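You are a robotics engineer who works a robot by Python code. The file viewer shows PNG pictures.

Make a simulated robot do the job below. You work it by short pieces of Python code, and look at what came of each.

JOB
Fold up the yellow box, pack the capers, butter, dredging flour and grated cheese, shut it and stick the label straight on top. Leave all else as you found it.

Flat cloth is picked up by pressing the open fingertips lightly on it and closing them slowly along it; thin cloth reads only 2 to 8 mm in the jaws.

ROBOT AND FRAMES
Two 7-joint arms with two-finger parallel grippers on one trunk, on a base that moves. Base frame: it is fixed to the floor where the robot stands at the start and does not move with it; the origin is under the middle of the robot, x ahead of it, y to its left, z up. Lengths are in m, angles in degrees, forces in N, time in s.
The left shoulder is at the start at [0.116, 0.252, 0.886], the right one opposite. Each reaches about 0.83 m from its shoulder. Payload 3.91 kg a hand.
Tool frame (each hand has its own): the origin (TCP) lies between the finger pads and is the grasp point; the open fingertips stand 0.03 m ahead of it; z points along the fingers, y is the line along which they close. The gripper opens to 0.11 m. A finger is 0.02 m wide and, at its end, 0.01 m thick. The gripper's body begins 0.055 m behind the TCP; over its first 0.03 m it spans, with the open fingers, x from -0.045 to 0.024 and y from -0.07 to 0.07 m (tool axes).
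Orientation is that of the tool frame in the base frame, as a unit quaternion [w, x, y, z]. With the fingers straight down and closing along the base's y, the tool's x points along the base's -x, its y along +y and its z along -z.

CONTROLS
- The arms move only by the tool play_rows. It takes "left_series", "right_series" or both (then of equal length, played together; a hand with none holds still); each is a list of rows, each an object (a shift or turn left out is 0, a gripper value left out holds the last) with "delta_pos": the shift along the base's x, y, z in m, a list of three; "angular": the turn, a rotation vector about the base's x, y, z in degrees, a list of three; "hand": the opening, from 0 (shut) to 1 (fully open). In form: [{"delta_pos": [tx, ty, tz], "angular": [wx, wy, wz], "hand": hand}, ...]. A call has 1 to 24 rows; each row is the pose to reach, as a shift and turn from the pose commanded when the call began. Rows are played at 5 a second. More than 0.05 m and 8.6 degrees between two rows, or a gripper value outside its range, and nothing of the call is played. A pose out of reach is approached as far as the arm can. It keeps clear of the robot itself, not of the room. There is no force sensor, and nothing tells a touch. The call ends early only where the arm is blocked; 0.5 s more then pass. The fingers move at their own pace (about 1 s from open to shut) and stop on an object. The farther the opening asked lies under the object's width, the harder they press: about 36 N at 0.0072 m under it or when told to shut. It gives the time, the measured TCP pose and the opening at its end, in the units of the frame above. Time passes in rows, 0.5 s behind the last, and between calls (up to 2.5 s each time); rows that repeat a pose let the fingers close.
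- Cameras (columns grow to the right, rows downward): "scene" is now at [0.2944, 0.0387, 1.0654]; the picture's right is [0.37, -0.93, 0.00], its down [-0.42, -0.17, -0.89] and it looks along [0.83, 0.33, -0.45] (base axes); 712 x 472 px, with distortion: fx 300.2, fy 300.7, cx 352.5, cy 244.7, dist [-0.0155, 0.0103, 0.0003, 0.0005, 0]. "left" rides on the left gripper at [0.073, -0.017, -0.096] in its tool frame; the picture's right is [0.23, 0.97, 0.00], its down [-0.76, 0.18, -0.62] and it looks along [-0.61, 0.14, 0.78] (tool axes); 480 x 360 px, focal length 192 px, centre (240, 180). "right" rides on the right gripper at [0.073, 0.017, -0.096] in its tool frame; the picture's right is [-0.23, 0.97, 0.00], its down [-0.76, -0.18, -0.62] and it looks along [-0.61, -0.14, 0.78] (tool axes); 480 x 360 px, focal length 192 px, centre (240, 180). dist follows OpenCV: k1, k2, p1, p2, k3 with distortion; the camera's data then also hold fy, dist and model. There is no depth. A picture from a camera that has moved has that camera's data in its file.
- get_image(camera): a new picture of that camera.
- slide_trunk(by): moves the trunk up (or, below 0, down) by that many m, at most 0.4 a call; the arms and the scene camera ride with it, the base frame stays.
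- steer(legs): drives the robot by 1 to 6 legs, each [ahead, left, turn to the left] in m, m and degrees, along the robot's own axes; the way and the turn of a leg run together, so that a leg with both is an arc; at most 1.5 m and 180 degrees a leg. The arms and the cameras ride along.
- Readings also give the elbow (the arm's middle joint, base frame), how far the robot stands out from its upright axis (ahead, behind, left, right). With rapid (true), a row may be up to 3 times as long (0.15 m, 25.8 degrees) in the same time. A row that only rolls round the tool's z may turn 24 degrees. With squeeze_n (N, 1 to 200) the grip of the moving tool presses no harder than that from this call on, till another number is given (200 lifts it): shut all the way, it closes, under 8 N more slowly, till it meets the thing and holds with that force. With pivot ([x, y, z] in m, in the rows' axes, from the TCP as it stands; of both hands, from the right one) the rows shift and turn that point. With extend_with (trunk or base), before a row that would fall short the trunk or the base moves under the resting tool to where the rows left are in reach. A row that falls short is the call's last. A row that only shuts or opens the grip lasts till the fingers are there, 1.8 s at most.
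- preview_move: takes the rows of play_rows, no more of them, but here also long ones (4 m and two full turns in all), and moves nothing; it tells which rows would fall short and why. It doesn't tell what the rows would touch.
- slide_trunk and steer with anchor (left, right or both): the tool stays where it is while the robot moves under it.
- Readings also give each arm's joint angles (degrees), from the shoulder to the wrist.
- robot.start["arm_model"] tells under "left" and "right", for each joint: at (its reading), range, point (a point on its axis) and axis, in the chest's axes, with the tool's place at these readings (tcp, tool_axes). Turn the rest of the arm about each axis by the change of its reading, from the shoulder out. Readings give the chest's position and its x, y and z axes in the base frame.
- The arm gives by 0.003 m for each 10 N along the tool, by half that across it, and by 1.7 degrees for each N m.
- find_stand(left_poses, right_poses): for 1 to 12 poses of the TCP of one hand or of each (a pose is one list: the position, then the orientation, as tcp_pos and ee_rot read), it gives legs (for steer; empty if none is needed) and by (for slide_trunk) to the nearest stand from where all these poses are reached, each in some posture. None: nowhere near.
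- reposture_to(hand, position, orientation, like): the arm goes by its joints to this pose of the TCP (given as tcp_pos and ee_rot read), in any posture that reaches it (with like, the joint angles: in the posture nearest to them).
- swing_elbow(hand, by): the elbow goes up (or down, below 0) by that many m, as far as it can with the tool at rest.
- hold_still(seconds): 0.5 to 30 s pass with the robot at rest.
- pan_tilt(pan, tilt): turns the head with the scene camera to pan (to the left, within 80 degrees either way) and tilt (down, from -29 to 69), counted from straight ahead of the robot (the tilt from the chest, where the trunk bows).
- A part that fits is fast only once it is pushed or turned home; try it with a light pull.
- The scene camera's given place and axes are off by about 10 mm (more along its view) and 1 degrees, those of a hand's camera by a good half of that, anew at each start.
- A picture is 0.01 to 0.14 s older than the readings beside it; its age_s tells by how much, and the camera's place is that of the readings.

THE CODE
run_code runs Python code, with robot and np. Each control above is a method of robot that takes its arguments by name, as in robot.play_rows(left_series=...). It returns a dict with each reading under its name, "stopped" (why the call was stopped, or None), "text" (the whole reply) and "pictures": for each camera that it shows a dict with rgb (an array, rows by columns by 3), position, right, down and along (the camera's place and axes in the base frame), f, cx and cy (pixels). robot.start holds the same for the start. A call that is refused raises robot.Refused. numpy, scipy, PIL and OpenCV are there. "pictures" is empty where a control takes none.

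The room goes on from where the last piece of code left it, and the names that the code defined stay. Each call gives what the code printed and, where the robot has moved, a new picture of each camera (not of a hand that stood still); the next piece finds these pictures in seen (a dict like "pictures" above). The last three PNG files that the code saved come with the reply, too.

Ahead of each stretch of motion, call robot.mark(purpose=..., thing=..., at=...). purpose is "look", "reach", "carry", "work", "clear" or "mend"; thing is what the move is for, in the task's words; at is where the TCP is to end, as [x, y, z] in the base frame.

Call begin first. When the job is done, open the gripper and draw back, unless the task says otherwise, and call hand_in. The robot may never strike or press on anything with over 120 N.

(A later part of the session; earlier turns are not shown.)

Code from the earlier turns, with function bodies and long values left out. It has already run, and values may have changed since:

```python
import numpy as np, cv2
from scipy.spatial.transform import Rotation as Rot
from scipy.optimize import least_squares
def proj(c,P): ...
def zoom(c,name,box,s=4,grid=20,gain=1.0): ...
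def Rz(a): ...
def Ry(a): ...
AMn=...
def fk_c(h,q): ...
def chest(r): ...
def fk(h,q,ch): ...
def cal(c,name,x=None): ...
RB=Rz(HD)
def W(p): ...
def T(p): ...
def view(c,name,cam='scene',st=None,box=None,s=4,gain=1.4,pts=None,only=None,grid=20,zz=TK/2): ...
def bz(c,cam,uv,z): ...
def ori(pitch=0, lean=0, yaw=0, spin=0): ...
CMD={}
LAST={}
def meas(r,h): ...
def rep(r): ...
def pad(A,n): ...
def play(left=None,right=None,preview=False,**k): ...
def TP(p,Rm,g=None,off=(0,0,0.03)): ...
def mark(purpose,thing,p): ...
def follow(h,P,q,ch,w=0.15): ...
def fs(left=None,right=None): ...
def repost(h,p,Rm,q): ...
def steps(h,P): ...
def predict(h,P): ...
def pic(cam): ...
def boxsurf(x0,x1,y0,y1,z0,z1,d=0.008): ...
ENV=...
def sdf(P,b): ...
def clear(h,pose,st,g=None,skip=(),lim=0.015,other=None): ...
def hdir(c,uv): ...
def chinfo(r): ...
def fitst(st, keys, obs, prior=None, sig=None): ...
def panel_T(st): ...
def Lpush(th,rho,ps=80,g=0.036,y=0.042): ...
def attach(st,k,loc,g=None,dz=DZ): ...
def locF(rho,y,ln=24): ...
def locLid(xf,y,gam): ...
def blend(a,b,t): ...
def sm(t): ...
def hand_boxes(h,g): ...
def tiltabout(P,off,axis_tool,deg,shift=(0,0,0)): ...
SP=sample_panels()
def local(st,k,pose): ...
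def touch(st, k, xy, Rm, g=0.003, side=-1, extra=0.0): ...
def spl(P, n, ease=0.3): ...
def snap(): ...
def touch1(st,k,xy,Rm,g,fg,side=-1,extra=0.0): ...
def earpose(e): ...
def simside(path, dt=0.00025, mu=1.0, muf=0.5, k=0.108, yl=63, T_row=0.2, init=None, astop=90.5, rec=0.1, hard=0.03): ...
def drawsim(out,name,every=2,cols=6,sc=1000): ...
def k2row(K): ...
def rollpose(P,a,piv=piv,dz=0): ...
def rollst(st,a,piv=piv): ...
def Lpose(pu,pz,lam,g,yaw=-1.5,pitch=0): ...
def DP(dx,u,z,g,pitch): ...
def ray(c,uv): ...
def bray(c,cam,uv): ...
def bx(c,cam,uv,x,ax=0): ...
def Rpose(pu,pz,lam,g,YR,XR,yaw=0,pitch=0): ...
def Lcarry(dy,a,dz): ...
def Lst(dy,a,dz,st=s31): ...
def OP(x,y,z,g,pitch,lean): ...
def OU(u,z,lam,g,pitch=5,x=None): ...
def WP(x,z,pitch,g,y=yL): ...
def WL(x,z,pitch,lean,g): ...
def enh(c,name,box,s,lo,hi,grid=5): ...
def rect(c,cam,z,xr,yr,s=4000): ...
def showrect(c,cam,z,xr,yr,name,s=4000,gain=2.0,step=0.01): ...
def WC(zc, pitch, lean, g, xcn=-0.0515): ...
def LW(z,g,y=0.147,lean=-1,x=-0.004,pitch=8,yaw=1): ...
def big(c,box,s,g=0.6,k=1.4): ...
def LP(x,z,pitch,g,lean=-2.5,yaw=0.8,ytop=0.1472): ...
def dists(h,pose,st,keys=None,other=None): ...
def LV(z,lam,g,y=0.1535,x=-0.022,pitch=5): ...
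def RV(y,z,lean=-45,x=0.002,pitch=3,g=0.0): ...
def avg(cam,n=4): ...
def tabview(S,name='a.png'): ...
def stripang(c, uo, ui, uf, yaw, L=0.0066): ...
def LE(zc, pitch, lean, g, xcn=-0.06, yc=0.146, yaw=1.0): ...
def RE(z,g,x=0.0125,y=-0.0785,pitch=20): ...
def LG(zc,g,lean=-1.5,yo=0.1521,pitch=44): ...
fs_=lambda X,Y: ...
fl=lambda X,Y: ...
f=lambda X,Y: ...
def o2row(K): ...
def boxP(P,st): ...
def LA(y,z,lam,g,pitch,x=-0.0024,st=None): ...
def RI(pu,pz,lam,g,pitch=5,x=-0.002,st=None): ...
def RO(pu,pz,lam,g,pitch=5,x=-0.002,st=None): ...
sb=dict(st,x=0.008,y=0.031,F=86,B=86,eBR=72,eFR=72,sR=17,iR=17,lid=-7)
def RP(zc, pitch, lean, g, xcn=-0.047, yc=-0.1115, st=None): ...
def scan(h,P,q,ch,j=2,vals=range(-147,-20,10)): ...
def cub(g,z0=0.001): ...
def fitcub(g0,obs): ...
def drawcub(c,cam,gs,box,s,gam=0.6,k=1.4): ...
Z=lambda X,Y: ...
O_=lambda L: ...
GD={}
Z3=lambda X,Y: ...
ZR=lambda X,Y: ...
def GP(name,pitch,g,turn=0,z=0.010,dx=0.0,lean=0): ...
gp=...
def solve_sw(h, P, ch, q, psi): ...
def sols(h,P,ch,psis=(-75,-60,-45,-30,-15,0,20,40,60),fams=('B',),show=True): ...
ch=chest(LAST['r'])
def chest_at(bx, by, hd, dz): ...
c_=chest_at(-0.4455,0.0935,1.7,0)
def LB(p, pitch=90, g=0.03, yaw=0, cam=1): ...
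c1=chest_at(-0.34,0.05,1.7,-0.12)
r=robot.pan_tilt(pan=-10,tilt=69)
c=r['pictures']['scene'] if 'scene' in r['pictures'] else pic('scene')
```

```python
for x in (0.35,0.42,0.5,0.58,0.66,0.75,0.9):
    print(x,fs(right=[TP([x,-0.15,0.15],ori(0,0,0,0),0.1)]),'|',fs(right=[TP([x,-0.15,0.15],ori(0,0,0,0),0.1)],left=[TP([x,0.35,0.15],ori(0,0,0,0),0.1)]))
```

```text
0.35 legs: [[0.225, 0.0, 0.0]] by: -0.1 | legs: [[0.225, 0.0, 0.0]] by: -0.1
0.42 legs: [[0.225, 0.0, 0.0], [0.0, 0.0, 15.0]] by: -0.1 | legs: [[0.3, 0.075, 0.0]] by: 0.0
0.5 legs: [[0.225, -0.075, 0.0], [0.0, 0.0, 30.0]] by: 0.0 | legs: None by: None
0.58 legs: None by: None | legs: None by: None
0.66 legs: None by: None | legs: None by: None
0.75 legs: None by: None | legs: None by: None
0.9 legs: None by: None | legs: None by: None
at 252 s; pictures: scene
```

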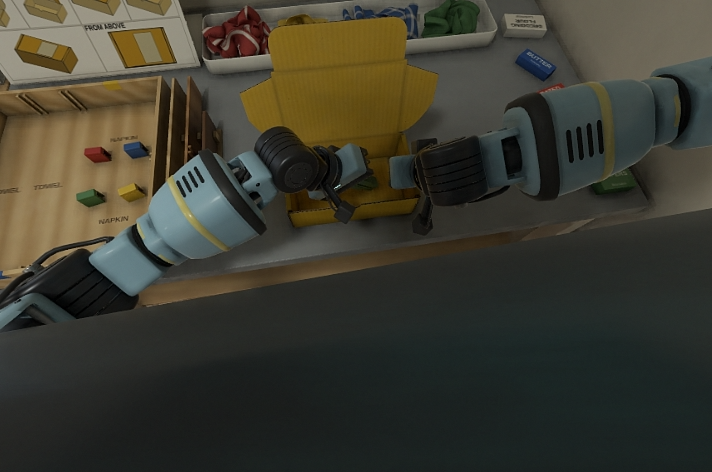

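```python
import itertools,time
def GP(name,pitch,g,turn=0,z=0.011,dx=0.0,spin=180):
    x,y,yaw=GD[name][:3];Rm=ori(pitch,0,yaw+turn,spin)
    return TP(np.array([x,y,z])+Rz(yaw+turn)@[dx,0,0],Rm,g)
def PP(x,y,z,pitch,g,yaw=0,spin=180): return boxP(TP([x,y,z],ori(pitch,0,yaw,spin),g),sb)
sfull=dict(sb,x=0.016,eBR=90,eFR=90,oR=90,sR=90,iR=90,F=89,B=87,lid=-8)
TT=panel_T(sfull);LIDP=np.vstack([SP[k][::7]@TT[k][0].T+TT[k][1] for k in ('lid','tuck','dR','dL')])
def segd(P,a,b):
    t=np.clip((P-a)@(b-a)/((b-a)@(b-a)),0,1);return np.linalg.norm(P-a-t[:,None]*(b-a),axis=1).min()
def armclear(h,q,ch):
    Pj=T(fk(h,q,ch)[2]);return min(Pj[3][1]+0.555-0.07,Pj[5][1]+0.555-0.055),min(segd(LIDP,Pj[3],Pj[5]),segd(LIDP,Pj[1],Pj[3]))-0.06
KP={'bG':(GP('butter',22,0.1),[104,59,-83,86,-133,81,90]),'fG':(GP('flour',32,0.11),[106,49,-84,50,-107,43,20]),'cG':(GP('cheese',5,0.1),[99,77,-74,93,-95,78,2]),
'bP':(PP(-0.035,-0.04,0.014,22,0.09),[112,6,-104,129,-137,106,123]),'fP':(PP(0.036,-0.03,0.014,32,0.10),[112,6,-104,129,-137,106,123]),'cP':(PP(0,-0.04,0.035,5,0.09,yaw=90),[112,6,-104,129,-110,106,33])}
rg=AMn['right']['rg'];res=[];t0=time.time()
for bx_,by_,hd,dz in itertools.product((-0.38,-0.34,-0.30,-0.27),(0.05,0.0935,0.14),(1.7,15),(0,-0.08,-0.15)):
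    c_=chest_at(bx_,by_,hd,dz);row=[];ok=True
    for k in ('fG','bG','cG','bP','fP','cP'):
        P,q=KP[k];q,e=solve_sw('right',P,c_,np.array(q,float),15)
        if e>1e-3 or q[3]<25: ok=False;break
        row.append((np.minimum(q-rg[:,0],rg[:,1]-q)[1:].min(),*armclear('right',q,c_),q[3]))
    if ok:
        row=np.array(row);res.append((bx_,by_,hd,dz,row[:,0].min().round(),row[:,1].min().round(3),row[:,2].min().round(3),row[0,3].round()))
print(time.time()-t0)
for x in res: print([float(v) for v in x])
```

```text
9.995630025863647
[-0.38, 0.05, 15.0, -0.08, -9.0, 0.001, 0.044, 29.0]
[-0.38, 0.05, 15.0, -0.15, -6.0, -0.001, 0.042, 46.0]
[-0.38, 0.0935, 15.0, -0.15, -12.0, 0.041, 0.046, 30.0]
[-0.34, 0.05, 1.7, -0.15, 0.0, -0.021, 0.042, 45.0]
[-0.34, 0.05, 15.0, -0.08, -3.0, -0.012, 0.036, 53.0]
[-0.34, 0.05, 15.0, -0.15, -10.0, -0.01, 0.03, 63.0]
[-0.34, 0.0935, 1.7, -0.15, -6.0, 0.02, 0.046, 30.0]
[-0.34, 0.0935, 15.0, -0.08, -9.0, 0.03, 0.04, 41.0]
[-0.34, 0.0935, 15.0, -0.15, -16.0, 0.033, 0.036, 53.0]
[-0.34, 0.14, 15.0, -0.15, -23.0, 0.056, 0.046, 38.0]
[-0.3, 0.05, 1.7, -0.08, 1.0, -0.029, 0.038, 51.0]
[-0.3, 0.05, 1.7, -0.15, -6.0, -0.032, 0.035, 63.0]
[-0.3, 0.05, 15.0, 0.0, -13.0, -0.015, 0.03, 51.0]
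[-0.3, 0.05, 15.0, -0.08, -6.0, -0.019, 0.006, 68.0]
[-0.3, 0.05, 15.0, -0.15, -12.0, -0.014, -0.007, 76.0]
[-0.3, 0.0935, 1.7, -0.08, -5.0, 0.012, 0.041, 40.0]
[-0.3, 0.0935, 1.7, -0.15, -11.0, 0.009, 0.039, 54.0]
[-0.3, 0.0935, 15.0, 0.0, -9.0, 0.027, 0.032, 38.0]
[-0.3, 0.0935, 15.0, -0.08, -13.0, 0.023, 0.004, 59.0]
[-0.3, 0.0935, 15.0, -0.15, -20.0, 0.029, -0.011, 67.0]
[-0.3, 0.14, 1.7, -0.15, -18.0, 0.055, 0.045, 40.0]
[-0.3, 0.14, 15.0, -0.08, -19.0, 0.056, 0.008, 46.0]
[-0.3, 0.14, 15.0, -0.15, -27.0, 0.056, -0.016, 56.0]
[-0.27, 0.05, 1.7, 0.0, 9.0, -0.025, 0.037, 42.0]
[-0.27, 0.05, 1.7, -0.08, -1.0, -0.037, 0.026, 63.0]
[-0.27, 0.05, 1.7, -0.15, -30.0, -0.037, 0.016, 73.0]
[-0.27, 0.05, 15.0, 0.0, 3.0, -0.022, 0.01, 62.0]
[-0.27, 0.05, 15.0, -0.08, -8.0, -0.022, -0.017, 77.0]
[-0.27, 0.05, 15.0, -0.15, -14.0, -0.015, -0.032, 84.0]
[-0.27, 0.0935, 1.7, 0.0, 4.0, 0.016, 0.04, 26.0]
[-0.27, 0.0935, 1.7, -0.08, -8.0, 0.005, 0.028, 55.0]
[-0.27, 0.0935, 1.7, -0.15, -39.0, 0.004, 0.017, 65.0]
[-0.27, 0.0935, 15.0, 0.0, -2.0, 0.021, 0.008, 53.0]
[-0.27, 0.0935, 15.0, -0.08, -15.0, 0.021, -0.025, 69.0]
[-0.27, 0.0935, 15.0, -0.15, -22.0, 0.029, -0.039, 76.0]
[-0.27, 0.14, 1.7, -0.08, -14.0, 0.05, 0.037, 41.0]
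[-0.27, 0.14, 1.7, -0.15, -42.0, 0.05, 0.02, 54.0]
[-0.27, 0.14, 15.0, 0.0, -7.0, 0.056, 0.011, 37.0]
[-0.27, 0.14, 15.0, -0.08, -21.0, 0.056, -0.04, 58.0]
[-0.27, 0.14, 15.0, -0.15, -30.0, 0.056, -0.046, 66.0]
at 252 s; pictures: none, as the robot has not moved
```

```python
def evalst(stand,boxx,psis,boxy=0.0475,show=True):
    global LIDP
    c_=chest_at(*stand);s_=dict(sfull,x=boxx,y=boxy);TT=panel_T(s_);LIDP=np.vstack([SP[k][::7]@TT[k][0].T+TT[k][1] for k in ('lid','tuck','dR','dL')])
    for k in ('capG','bG','fG','cG','bP','fP','cP'):
        P,q=KP[k]
        if k[-1]=='P': P=(P[0]+[boxx-sb['x'],boxy-sb['y'],0],P[1],P[2])
        s=k+' '
        for psi in psis:
            q_,e=solve_sw('right',P,c_,np.array(q,float),psi);mg=np.minimum(q_-rg[:,0],rg[:,1]-q_);w_,l_=armclear('right',q_,c_)
            s+=f'| psi{psi} '+('X' if e>1e-3 else f'j{mg[1:].argmin()+2}:{mg[1:].min():.0f} j1={q_[0]:.0f} j4={q_[3]:.0f} wall {w_*1000:.0f} lid {min(l_,0.2)*1000:.0f} ')
        print(s)
KP['capG']=(GP('capers',22,0.09),[0,70,10,110,-110,50,0])
for stand,boxx in [((-0.30,0.105,1.7,-0.12),0.016),((-0.30,0.105,1.7,-0.12),0.11),((-0.27,0.12,1.7,-0.10),0.12)]:
    print(stand,boxx);evalst(stand,boxx,(0,20,40))
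```

```text
(-0.3, 0.105, 1.7, -0.12) 0.016
capG | psi0 j4:22 j1=-52 j4=122 wall 14 lid 200 | psi20 j4:22 j1=-77 j4=122 wall 14 lid 200 | psi40 j4:22 j1=-103 j4=122 wall 14 lid 200 
bG | psi0 j6:36 j1=105 j4=82 wall 52 lid 200 | psi20 j3:23 j1=135 j4=82 wall 58 lid 200 | psi40 j3:-7 j1=152 j4=82 wall 84 lid 200 
fG | psi0 j4:44 j1=108 j4=46 wall 59 lid 200 | psi20 j3:36 j1=120 j4=46 wall 59 lid 200 | psi40 j3:10 j1=129 j4=46 wall 59 lid 200 
cG | psi0 j6:34 j1=83 j4=92 wall 18 lid 200 | psi20 j3:-8 j1=167 j4=92 wall 24 lid 200 | psi40 j3:-32 j1=176 j4=92 wall 48 lid 200 
bP | psi0 j4:-10 j1=113 j4=154 wall 265 lid 38 | psi20 j4:-10 j1=132 j4=154 wall 302 lid 59 | psi40 j4:-10 j1=148 j4=154 wall 357 lid 87 
fP | psi0 j4:-4 j1=112 j4=148 wall 242 lid 32 | psi20 j4:-4 j1=130 j4=148 wall 279 lid 48 | psi40 j4:-4 j1=145 j4=148 wall 337 lid 65 
cP | psi0 j4:3 j1=117 j4=141 wall 169 lid 38 | psi20 j4:3 j1=139 j4=141 wall 189 lid 42 | psi40 j4:3 j1=156 j4=141 wall 238 lid 46 
(-0.3, 0.105, 1.7, -0.12) 0.11
capG | psi0 j4:22 j1=-52 j4=122 wall 14 lid 200 | psi20 j4:22 j1=-77 j4=122 wall 14 lid 200 | psi40 j4:22 j1=-103 j4=122 wall 14 lid 200 
bG | psi0 j6:36 j1=105 j4=82 wall 52 lid 200 | psi20 j3:23 j1=135 j4=82 wall 58 lid 200 | psi40 j3:-7 j1=152 j4=82 wall 84 lid 200 
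fG | psi0 j4:44 j1=108 j4=46 wall 59 lid 200 | psi20 j3:36 j1=120 j4=46 wall 59 lid 200 | psi40 j3:10 j1=129 j4=46 wall 59 lid 200 
cG | psi0 j6:34 j1=83 j4=92 wall 18 lid 200 | psi20 j3:-8 j1=167 j4=92 wall 24 lid 200 | psi40 j3:-32 j1=176 j4=92 wall 48 lid 200 
bP | psi0 j4:2 j1=113 j4=142 wall 200 lid 116 | psi20 j4:2 j1=133 j4=142 wall 228 lid 129 | psi40 j4:2 j1=149 j4=142 wall 282 lid 139 
fP | psi0 j4:10 j1=112 j4=134 wall 202 lid 94 | psi20 j4:10 j1=131 j4=134 wall 230 lid 102 | psi40 j4:10 j1=146 j4=134 wall 283 lid 109 
cP | psi0 j4:20 j1=117 j4=124 wall 168 lid 47 | psi20 j4:20 j1=137 j4=124 wall 186 lid 47 | psi40 j3:13 j1=154 j4=124 wall 231 lid 47 
(-0.27, 0.12, 1.7, -0.1) 0.12
capG | psi0 j4:25 j1=-51 j4=119 wall 14 lid 200 | psi20 j4:25 j1=-74 j4=119 wall 14 lid 200 | psi40 j4:25 j1=-99 j4=119 wall 14 lid 200 
bG | psi0 j6:38 j1=95 j4=86 wall 56 lid 200 | psi20 j3:21 j1=133 j4=86 wall 60 lid 200 | psi40 j3:-10 j1=152 j4=86 wall 85 lid 200 
fG | psi0 j4:50 j1=101 j4=52 wall 59 lid 200 | psi20 j3:36 j1=117 j4=52 wall 59 lid 200 | psi40 j3:8 j1=129 j4=52 wall 59 lid 200 
cG | psi0 j6:36 j1=42 j4=94 wall 30 lid 200 | psi20 j3:-22 j1=177 j4=94 wall 32 lid 200 | psi40 j3:-38 j1=180 j4=94 wall 53 lid 200 
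bP | psi0 j4:-1 j1=109 j4=145 wall 203 lid 113 | psi20 j4:-1 j1=129 j4=145 wall 237 lid 122 | psi40 j4:-1 j1=145 j4=145 wall 296 lid 130 
fP | psi0 j4:7 j1=108 j4=137 wall 204 lid 92 | psi20 j4:7 j1=127 j4=137 wall 236 lid 97 | psi40 j4:7 j1=142 j4=137 wall 294 lid 101 
cP | psi0 j4:16 j1=113 j4=128 wall 168 lid 47 | psi20 j4:16 j1=135 j4=128 wall 188 lid 47 | psi40 j3:11 j1=151 j4=128 wall 236 lid 47
at 252 s; pictures: none, as the robot has not moved
```

```python
ENV.pop('capers',None)
def cubpts(g,d=0.005,z0=0.001):
    x,y,yaw,a,b,h=g[:6];return boxsurf(-a/2,a/2,-b/2,b/2,0,h,d=d)@Rz(yaw).T+[x,y,g[6] if len(g)>6 else z0]
ENV['disp']=boxsurf(0.008,0.119,-0.495,-0.373,0,0.076,d=0.006)
ENV['label']=boxsurf(-0.025,0.094,-0.479,-0.398,0.071,0.075,d=0.005)
ENV['wall']=np.array([[x,-0.553,z] for x in np.arange(-0.4,0.6,0.008) for z in np.arange(0,0.4,0.008)])
ENV['tray']=boxsurf(0.385,0.55,-0.380,-0.2,0,0.035,d=0.006)
for k in GD: ENV[k]=cubpts(GD[k])
ch=chest(LAST['r']);qR=np.array(LAST['r']['right_joint angles'])
Rc=(CMD['right'][0],CMD['right'][1],0.04)
Rfree=TP([-0.035,-0.10,0.135],ori(28,0,0,20),0.09)
PR=spl([Rc,TP([0.0,-0.066,0.085],ori(33,0,-1,0),0.045),Rfree],5)
for x in PR: print(clear('right',x,sfull))
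Q,_,_,_=follow('right',PR,qR,ch,w=0.0);qa=Q[-1];print(qa.round())
pre=TP([-0.080,-0.478,0.095],ori(22,0,-1.6,180),0.09)
qb,e=solve_sw('right',pre,ch,np.array([0,49,26,97,-125,70,-8.]),-35);print(qb.round(),e)
for t in np.linspace(0,1,11):
    q=qa+(qb-qa)*t;p,Rm,Pj=fk('right',q,ch);ps=(T(p),RB.T@Rm,0.09)
    print(round(t,1),(ps[0]+ps[1][:,2]*0.03).round(3),'elbow',T(Pj[3]).round(2),'wrist',T(Pj[5]).round(2),clear('right',ps,sfull,lim=0.04))
```

```text
oR:f-tip:15 iR:f+tip:14




[ 105.   55. -103.  141. -133.   82.  -67.]
[  -6.   49.   41.  111. -121.   88.   -4.] 5.334799058167568e-07
0.0 [-0.035 -0.1    0.135] elbow [-0.17 -0.4   0.38] wrist [-0.14 -0.1   0.33] 
0.1 [-0.02  -0.079  0.141] elbow [-0.18 -0.4   0.35] wrist [-0.12 -0.1   0.34] 
0.2 [-0.003 -0.07   0.148] elbow [-0.19 -0.4   0.31] wrist [-0.1  -0.1   0.34] 
0.3 [ 0.013 -0.077  0.152] elbow [-0.2  -0.4   0.28] wrist [-0.09 -0.12  0.34] 
0.4 [ 0.028 -0.099  0.152] elbow [-0.23 -0.4   0.25] wrist [-0.07 -0.15  0.34] lid:f+tip:39 dR:f+tip:27
0.5 [ 0.039 -0.137  0.145] elbow [-0.25 -0.4   0.23] wrist [-0.06 -0.19  0.34] dR:f+tip:24
0.6 [ 0.042 -0.188  0.134] elbow [-0.29 -0.4   0.21] wrist [-0.06 -0.24  0.33] 
0.7 [ 0.033 -0.252  0.119] elbow [-0.33 -0.41  0.2 ] wrist [-0.06 -0.29  0.31] 
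0.8 [ 0.01  -0.324  0.104] elbow [-0.37 -0.41  0.19] wrist [-0.08 -0.36  0.3 ] disp:f+tip:29 label:f+tip:39
0.9 [-0.028 -0.401  0.094] elbow [-0.41 -0.42  0.2 ] wrist [-0.12 -0.42  0.29] disp:f+tip:28 label:f+tip:17
1.0 [-0.08  -0.478  0.095] elbow [-0.45 -0.42  0.21] wrist [-0.16 -0.48  0.3 ] wall:f+car:14
at 252 s; pictures: none, as the robot has not moved
```

```python
Rfree=TP([-0.030,-0.150,0.135],ori(24,0,0,30),0.086)
PR=spl([Rc,TP([0.0,-0.068,0.088],ori(33,0,-1,2),0.045),Rfree],6);print(steps('right',PR))
Q,_,mg,_=follow('right',PR,qR,ch,w=0.0);qa=Q[-1];print(qa.round(),mg.round())
pre=TP([-0.095,-0.465,0.125],ori(22,0,-1.6,180),0.086)
qb,e=solve_sw('right',pre,ch,np.array([0,49,26,97,-125,70,-8.]),-38);print(qb.round(),e)
for t in np.linspace(0,1,11):
    q=qa+(qb-qa)*t;p,Rm,Pj=fk('right',q,ch);ps=(T(p),RB.T@Rm,0.086)
    print(round(t,1),(ps[0]+ps[1][:,2]*0.03).round(3),'elbow',T(Pj[3]).round(2),'wrist',T(Pj[5]).round(2),clear('right',ps,sfull,lim=0.05))
Lc=(CMD['left'][0],CMD['left'][1],0.003)
Lpark=TP([-0.06,0.33,0.22],ori(18,30,-10,0),0.003)
PL=spl([Lc,TP([0.012,0.022,0.048],ori(11,40,-1,0),0.003),TP([0.0,0.08,0.11],ori(13,37,-3,0),0.003),TP([-0.025,0.19,0.175],ori(16,33,-6,0),0.003),Lpark],11)
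print(steps('left',PL));predict('left',PL)
for x,y in zip(PL,pad(PR,11)): print(clear('left',x,sfull,other=y))
```

```text
(np.float64(0.031), np.float64(9.4))
[ 106.   65. -102.  139. -126.   77.  -69.] [64. 66. 35.  5. 14. 35. 95.]
[  -7.   48.   46.  117. -120.   94.   -2.] 1.4875041612570882e-10
0.0 [-0.03  -0.15   0.135] elbow [-0.22 -0.44  0.39] wrist [-0.12 -0.15  0.34] 
0.1 [-0.014 -0.13   0.145] elbow [-0.21 -0.43  0.36] wrist [-0.11 -0.14  0.34] 
0.2 [ 0.001 -0.118  0.155] elbow [-0.22 -0.43  0.33] wrist [-0.09 -0.14  0.35] 
0.3 [ 0.015 -0.118  0.164] elbow [-0.22 -0.42  0.3 ] wrist [-0.08 -0.15  0.36] dR:f+tip:46
0.4 [ 0.027 -0.132  0.168] elbow [-0.24 -0.42  0.28] wrist [-0.07 -0.18  0.36] dR:f+tip:40
0.5 [ 0.034 -0.16   0.168] elbow [-0.26 -0.42  0.25] wrist [-0.07 -0.21  0.36] 
0.6 [ 0.035 -0.203  0.162] elbow [-0.29 -0.42  0.23] wrist [-0.07 -0.25  0.35] 
0.7 [ 0.025 -0.258  0.151] elbow [-0.33 -0.42  0.21] wrist [-0.08 -0.3   0.34] 
0.8 [ 0.001 -0.323  0.138] elbow [-0.37 -0.42  0.2 ] wrist [-0.1  -0.35  0.33] 
0.9 [-0.039 -0.393  0.127] elbow [-0.41 -0.42  0.2 ] wrist [-0.13 -0.41  0.33] 
1.0 [-0.095 -0.465  0.125] elbow [-0.46 -0.42  0.21] wrist [-0.18 -0.46  0.33] wall:f+car:29
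(np.float64(0.044), np.float64(1.7))
left err 0.0 margin [ 96.  39.  79.  12.  69.  45. 101.] step 7.0 end [ 73.  74. -51. 132.  95. -66.  46.] elbow end [-0.32  0.67  0.35] y range 0.42 0.67
OTHER:rail:28
at 252 s; pictures: none, as the robot has not moved
```

```python
PR=spl([Rc,TP([0.0,-0.068,0.088],ori(33,0,-1,2),0.045),Rfree],8);print(steps('right',PR))
mark('clear','yellow box (folded up)',Rfree[0])
r=play(left=PL,right=PR)
mark('look','the goods and the box',Rfree[0])
r=robot.pan_tilt(pan=-18,tilt=50);rep(r)
S99={'scene':avg('scene',3)}
view(S99['scene'],'a.png','scene',sfull,(150,150,420,390),4.5,1.4)
drawcub(S99['scene'],'scene',GD.values(),(400,120,640,360),4.5).save('b.png')
```

```text
(np.float64(0.023), np.float64(7.2))
t 254.6 stopped None
  left tcp [-0.0628  0.3474  0.2446] tip [-0.0556  0.3321  0.2198] err mm [ 3.8  1.8 -0.1] deg [ 0.6 -0.9  0.5] gap 0.0024 
     q [65.5, 72.4, -42.3, 132.1, 92.5, -68.5, 46.6] elbow [-0.32  0.67  0.34]
  right tcp [-0.0436 -0.1501  0.1629] tip [-0.0315 -0.1502  0.1355] err mm [-1.4 -0.1  0.5] deg [-0.2  0.2  0. ] gap 0.086 
     q [105.5, 64.8, -102.0, 138.6, -126.1, 76.7, -69.0] elbow [-0.22 -0.44  0.39]
t 255.8 stopped None
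  left tcp [-0.0627  0.347   0.2444] tip [-0.0555  0.3317  0.2196] err mm [ 4.   1.4 -0.3] deg [ 0.6 -0.9  0.5] gap 0.0024 
     q [65.5, 72.3, -42.4, 132.1, 92.4, -68.6, 46.7] elbow [-0.32  0.66  0.34]
  right tcp [-0.0436 -0.1498  0.163 ] tip [-0.0315 -0.1499  0.1356] err mm [-1.4  0.2  0.6] deg [-0.2  0.2  0. ] gap 0.086 
     q [105.5, 64.8, -102.0, 138.5, -126.1, 76.7, -68.9] elbow [-0.22 -0.44  0.39]
at 256 s; pictures: scene, right, left, a.png, b.png
```

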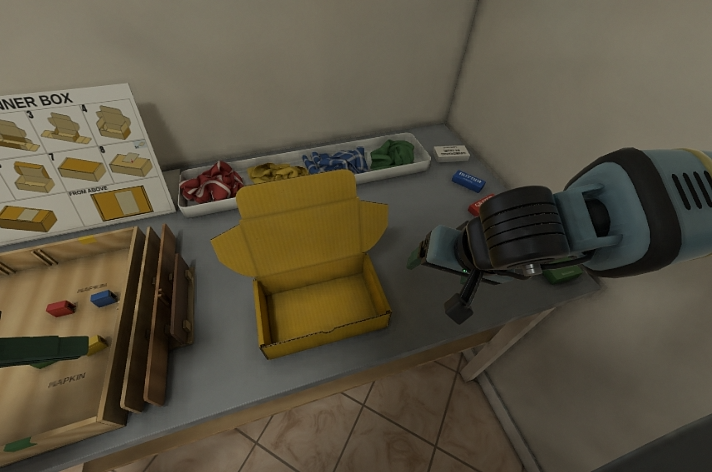

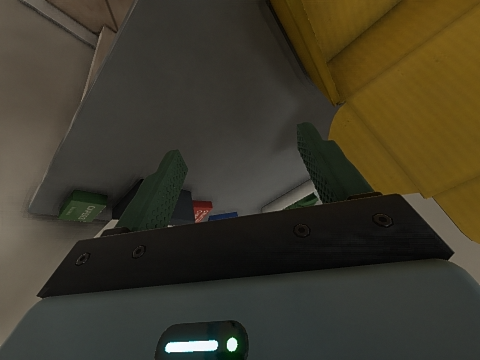

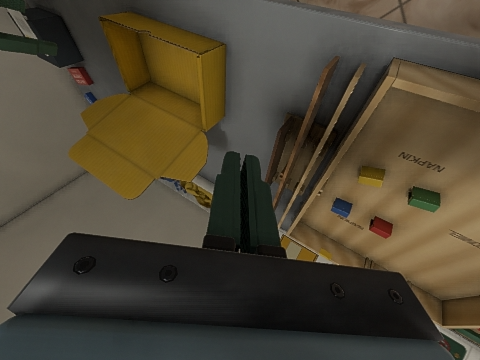

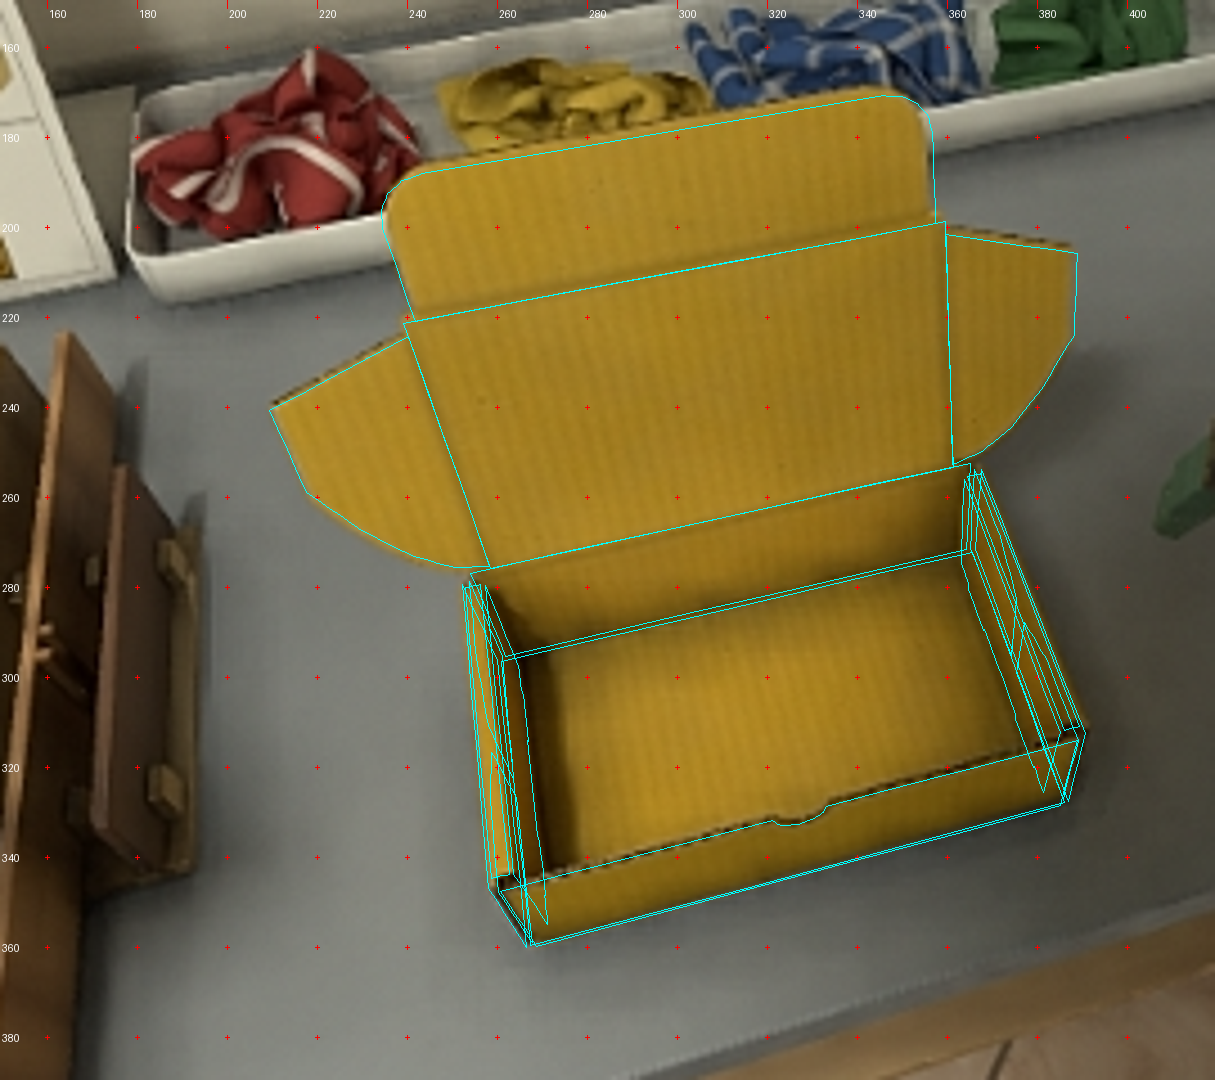

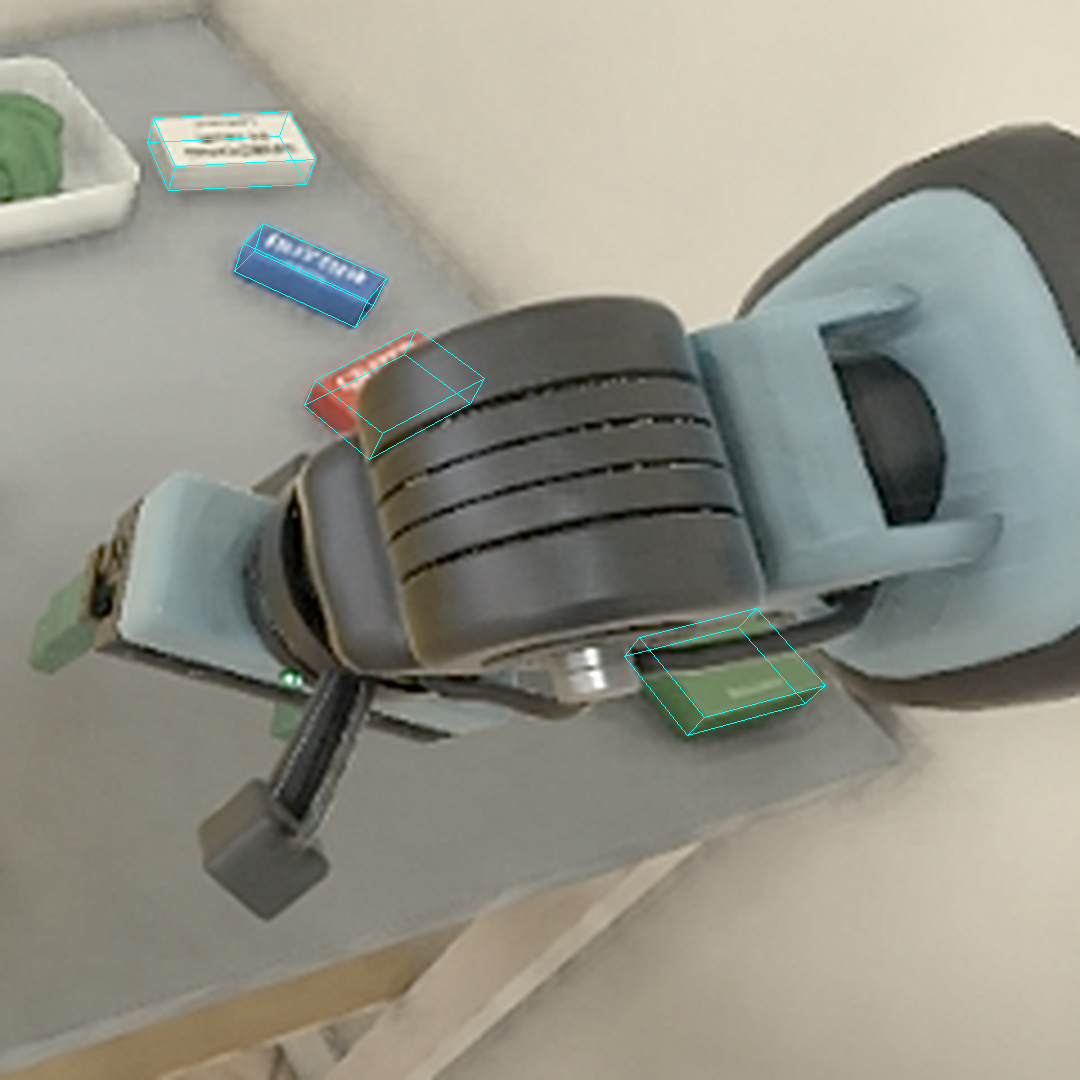

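```python
sfull.update(x=0.017);sb.update(x=0.017)
mark('reach','capers',pre[0])
r=repost('right',pre[0],pre[1],qb)
print(r['text'][-400:] if r['stopped'] else '')
S100={k:avg(k,3) for k in ('scene','right')}
drawcub(S100['right'],'right',GD.values(),(0,0,480,360),2.6).save('b.png')
```

```text
t 261.4 stopped None
  left tcp [-0.0627  0.347   0.2444] tip [-0.0555  0.3317  0.2196] err mm [ 4.   1.4 -0.3] deg [ 0.6 -0.9  0.5] gap 0.0024 
     q [67.2, 72.8, -44.1, 132.1, 92.7, -68.0, 46.7] elbow [-0.31  0.66  0.34]
  right tcp [-0.1058 -0.4645  0.152 ] tip [-0.0944 -0.4647  0.1243] err mm [ 0.4  0.2 -0.8] deg [ 0.1 -0.4  0. ] gap 0.086 
     q [-7.5, 48.0, 46.2, 117.1, -119.0, 93.0, -2.2] elbow [-0.46 -0.42  0.21]
at 261 s; pictures: scene, right, b.png
```

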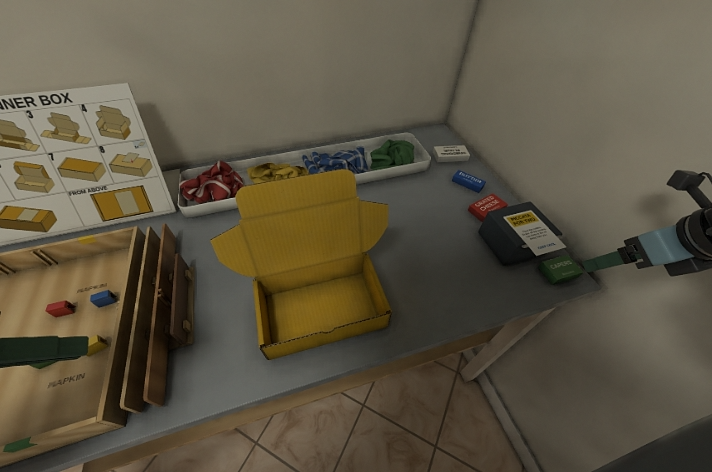

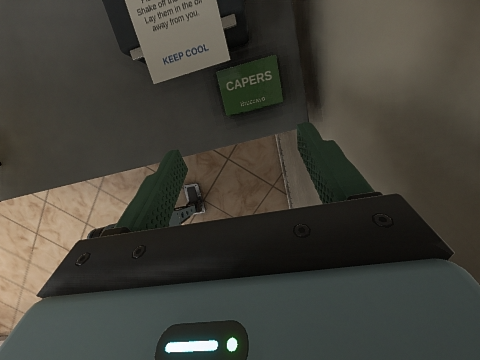

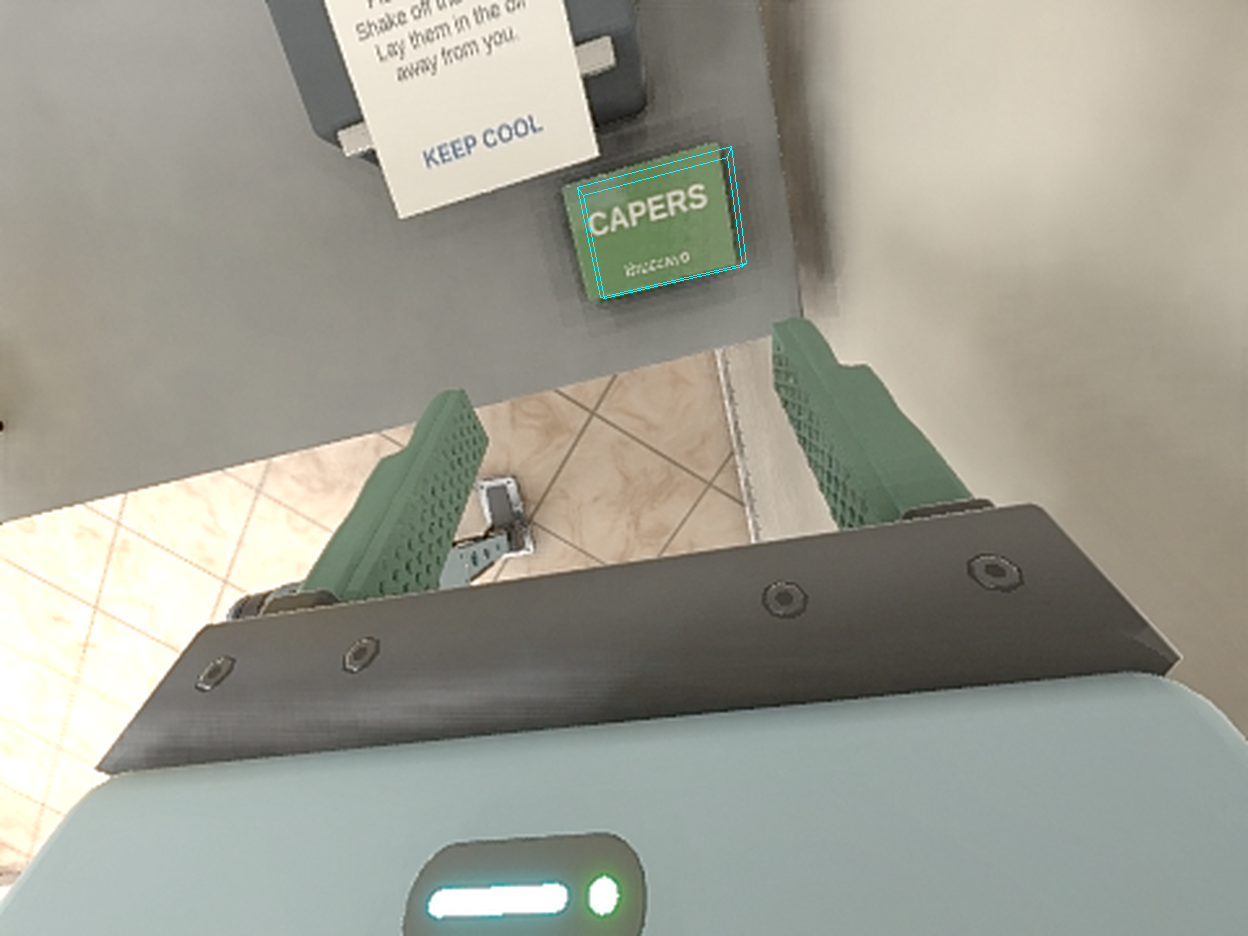

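```python
c=S100['right'];Z=lambda X,Y:(X/2.6-.5,Y/2.6-.5)
obs=[(c,'right',k,Z(*uv)) for k,uv in [((1,1,1),(562,185)),((1,-1,1),(717,143)),((-1,-1,1),(737,266)),((-1,1,1),(590,301))]]
def fittop(g0,obs,h):
    def res(g):
        C=cub(list(g)+[h]);return np.concatenate([proj(cal(c,cam),W(C[k]))[0]-uv for c,cam,k,uv in obs])
    so=least_squares(res,g0[:5],x_scale=[.001,.001,1,.001,.001]);print(so.x.round(4),so.fun.round(1).tolist());return np.r_[so.x,h]
GD['capers']=fittop(GD['capers'],obs,0.019)
print('table edge',[bz(c,'right',Z(*uv),0.001).round(3) for uv in [(797,250),(770,60)]],'label',[bz(c,'right',Z(*uv),0.073).round(4) for uv in [(399,218),(599,153)]],'wheel',bz(c,'right',Z(495,480),-0.72).round(3))
ENV['capers']=cubpts(GD['capers'])
Rc=(CMD['right'][0],CMD['right'][1],0.086)
g1=GP('capers',20,0.086,z=0.0095,dx=0.002)
P=spl([Rc,TP([-0.070,GD['capers'][1]+0.003,0.065],ori(21,0,GD['capers'][2],180),0.086),TP([-0.047,GD['capers'][1],0.028],g1[1],0.086),g1],6)
for x in P: print(clear('right',x,sfull,lim=0.02))
predict('right',P)
```

```text
[-0.0382 -0.4832 -0.9296  0.0508  0.07  ] [0.3, 0.2, 0.2, -0.3, -0.3, -0.0, -0.2, 0.1]
table edge [array([-0.063, -0.549,  0.001]), array([ 0.017, -0.549,  0.001])] label [array([-0.0209, -0.3937,  0.073 ]), array([-0.0198, -0.4718,  0.073 ])] wheel [-0.322 -0.039 -0.72 ]

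wall:f+car:18
wall:f+car:14
wall:f+car:12
wall:f+car:11 capers:f-tip:8
wall:f+car:11 capers:f-tip:8 table:f-tip:6
right err 0.0 margin [ 52.  75. 103.  30.  47.  29. 169.] step 8.0 end [  -7.   67.   14.   96. -113.   60.    3.] elbow end [-0.41 -0.46  0.28] y range -0.46 -0.43
at 261 s; pictures: none, as the robot has not moved
```

```python
mark('reach','capers',g1[0])
r=play(right=P+[(g1[0],g1[1],0.086),(g1[0],g1[1],0.055)],squeeze_n=15)
S101={k:avg(k,2) for k in ('scene','right')}
drawcub(S101['right'],'right',[GD['capers']],(0,0,480,360),2.2).save('b.png')
```

```text
t 264.2 stopped None
  left tcp [-0.0629  0.3471  0.2444] tip [-0.0558  0.3318  0.2196] err mm [ 3.7  1.5 -0.3] deg [ 0.6 -0.9  0.5] gap 0.0024 
     q [67.1, 72.8, -44.1, 132.1, 92.7, -67.9, 46.7] elbow [-0.32  0.67  0.34]
  right tcp [-0.0475 -0.4826  0.0397] tip [-0.0373 -0.4827  0.0115] err mm [-1.   0.5  2. ] deg [ 0.2  0.1 -0. ] gap 0.0695 
     q [4.0, 49.8, 23.3, 96.4, -125.6, 77.3, -7.2] elbow [-0.41 -0.42  0.2 ]
at 264 s; pictures: scene, right, b.png
```

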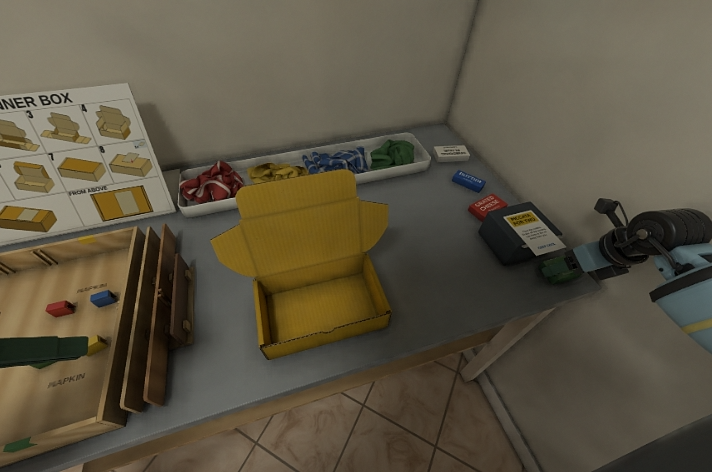

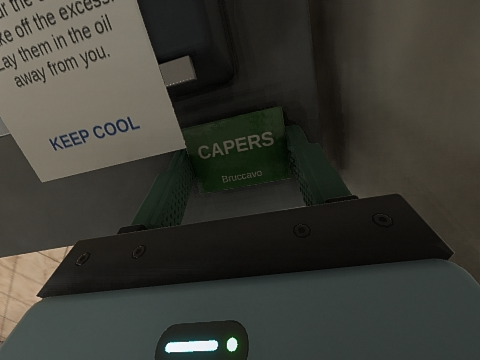

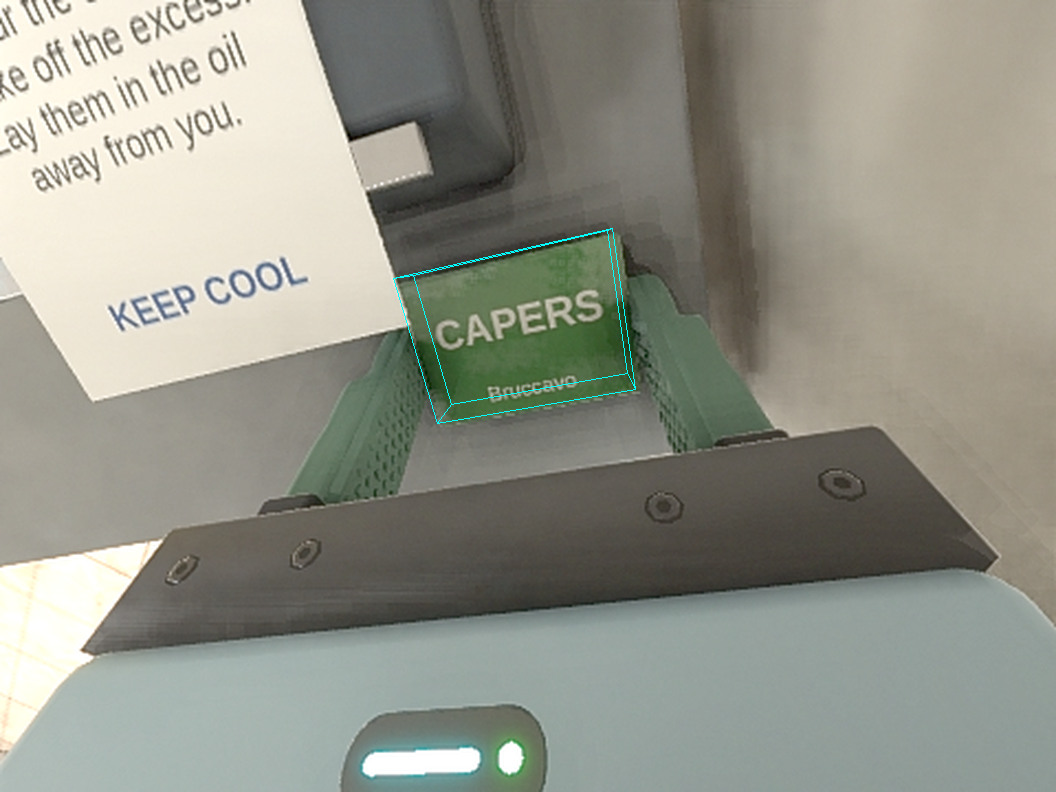

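```python
Rc=(CMD['right'][0],CMD['right'][1],0.055)
pc_=PP(-0.028,-0.045,0.0125,20,0.055);Rm=pc_[1];tp=pc_[0]+Rm[:,2]*0.03;print(tp)
K=[Rc,TP([-0.050,-0.478,0.028],Rc[1],.055),TP([-0.066,-0.44,0.052],Rc[1],.055),TP([-0.062,-0.32,0.088],Rm,.055),TP([-0.032,-0.13,0.115],Rm,.055),TP([tp[0]-0.001,tp[1]-0.02,0.105],Rm,.055),TP([tp[0],tp[1],0.065],Rm,.055),pc_]
P=spl(K,21,ease=0.6);print(steps('right',P));predict('right',P)
def itemclear(P,grasp,g,st,skip=()):
    L=(cubpts(g)-grasp[0])@grasp[1];TT=panel_T(st);obs={k:SP[k]@TT[k][0].T+TT[k][1] for k in SP};obs.update(ENV);out=[]
    from scipy.spatial import cKDTree
    trees={k:cKDTree(v) for k,v in obs.items() if k not in skip}
    for x in P:
        X=L@x[1].T+x[0];d={k:t.query(X,distance_upper_bound=0.05)[0].min() for k,t in trees.items()};k=min(d,key=d.get);out.append(f'{k}:{min(d[k],0.05)*1000:.0f}')
    return out
gm=meas(LAST['r'],'right')
print(itemclear(P,gm,GD['capers'],sfull,skip=('capers','base')))
ENV.pop('capers')
print([clear('right',(x[0],x[1],0.07),sfull,lim=0.015) for x in P])
r=play(right=P,preview=True)
```

```text
[-0.0119  0.0031  0.0125]
(np.float64(0.039), np.float64(0.1))
right err 0.0 margin [50. 55. 47.  7. 27. 16. 78.] step 24.0 end [  87.   32. -100.  116. -137.   80.   94.] elbow end [-0.12 -0.29  0.29] y range -0.48 -0.29
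['disp:28', 'label:30', 'label:22', 'label:17', 'label:16', 'label:16', 'label:25', 'F:50', 'F:50', 'F:50', 'F:50', 'F:50', 'sR:44', 'sR:34', 'sR:32', 'sR:27', 'F:22', 'F:16', 'F:15', 'F:15', 'F:15']
['wall:rail:14', '', '', '', '', '', '', '', '', '', '', '', '', '', '', '', '', '', 'sR:f+:12 iR:f+:11', 'F:f+:14 sR:f+:12 iR:f+:11', 'base:f-tip:6 F:f+car:5 sR:f+:12 iR:f+:11 table:f-tip:9']
every row is in reach
at 264 s; pictures: scene
```

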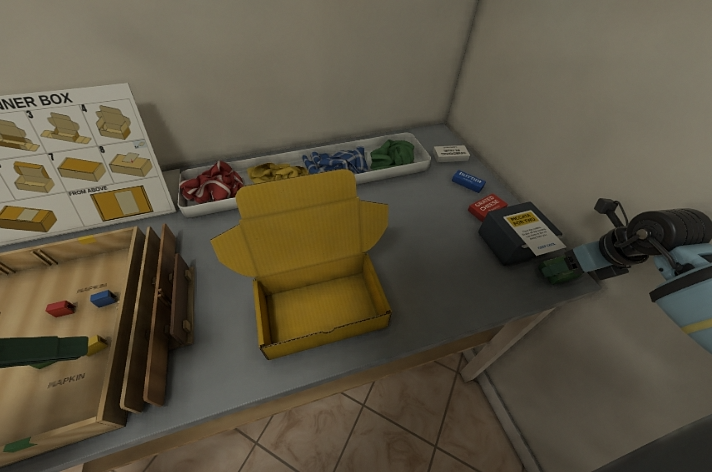

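```python
pc_=PP(-0.0268,-0.045,0.0125,20,0.055);tp=pc_[0]+Rm[:,2]*0.03
K=[Rc,TP([-0.050,-0.478,0.028],Rc[1],.055),TP([-0.068,-0.44,0.050],Rc[1],.055),TP([-0.062,-0.32,0.088],Rm,.055),TP([-0.032,-0.13,0.115],Rm,.055),TP([tp[0]-0.001,tp[1]-0.02,0.105],Rm,.055),TP([tp[0],tp[1],0.065],Rm,.055),pc_]
P=spl(K,22,ease=0.75);print(steps('right',P))
mark('carry','capers',pc_[0])
r=play(right=P)
S102={k:avg(k,2) for k in ('scene','right')}
big(S102['right'],(0,0,480,360),2.4).save('b.png')
```

```text
(np.float64(0.039), np.float64(0.1))
t 269.0 stopped None
  left tcp [-0.0635  0.3472  0.2446] tip [-0.0563  0.3318  0.2198] err mm [ 3.2  1.5 -0.1] deg [ 0.6 -0.9  0.5] gap 0.0024 
     q [67.2, 72.9, -44.1, 132.2, 92.8, -68.0, 46.7] elbow [-0.32  0.67  0.34]
  right tcp [-0.0215  0.0056  0.0433] tip [-0.0112  0.0055  0.0151] err mm [-0.5  2.3  2.6] deg [0.1 0.  0.2] gap 0.0695 
     q [67.9, 31.1, -77.8, 115.4, -145.5, 91.7, 80.5] elbow [-0.16 -0.29  0.21]
at 269 s; pictures: scene, right, b.png
```

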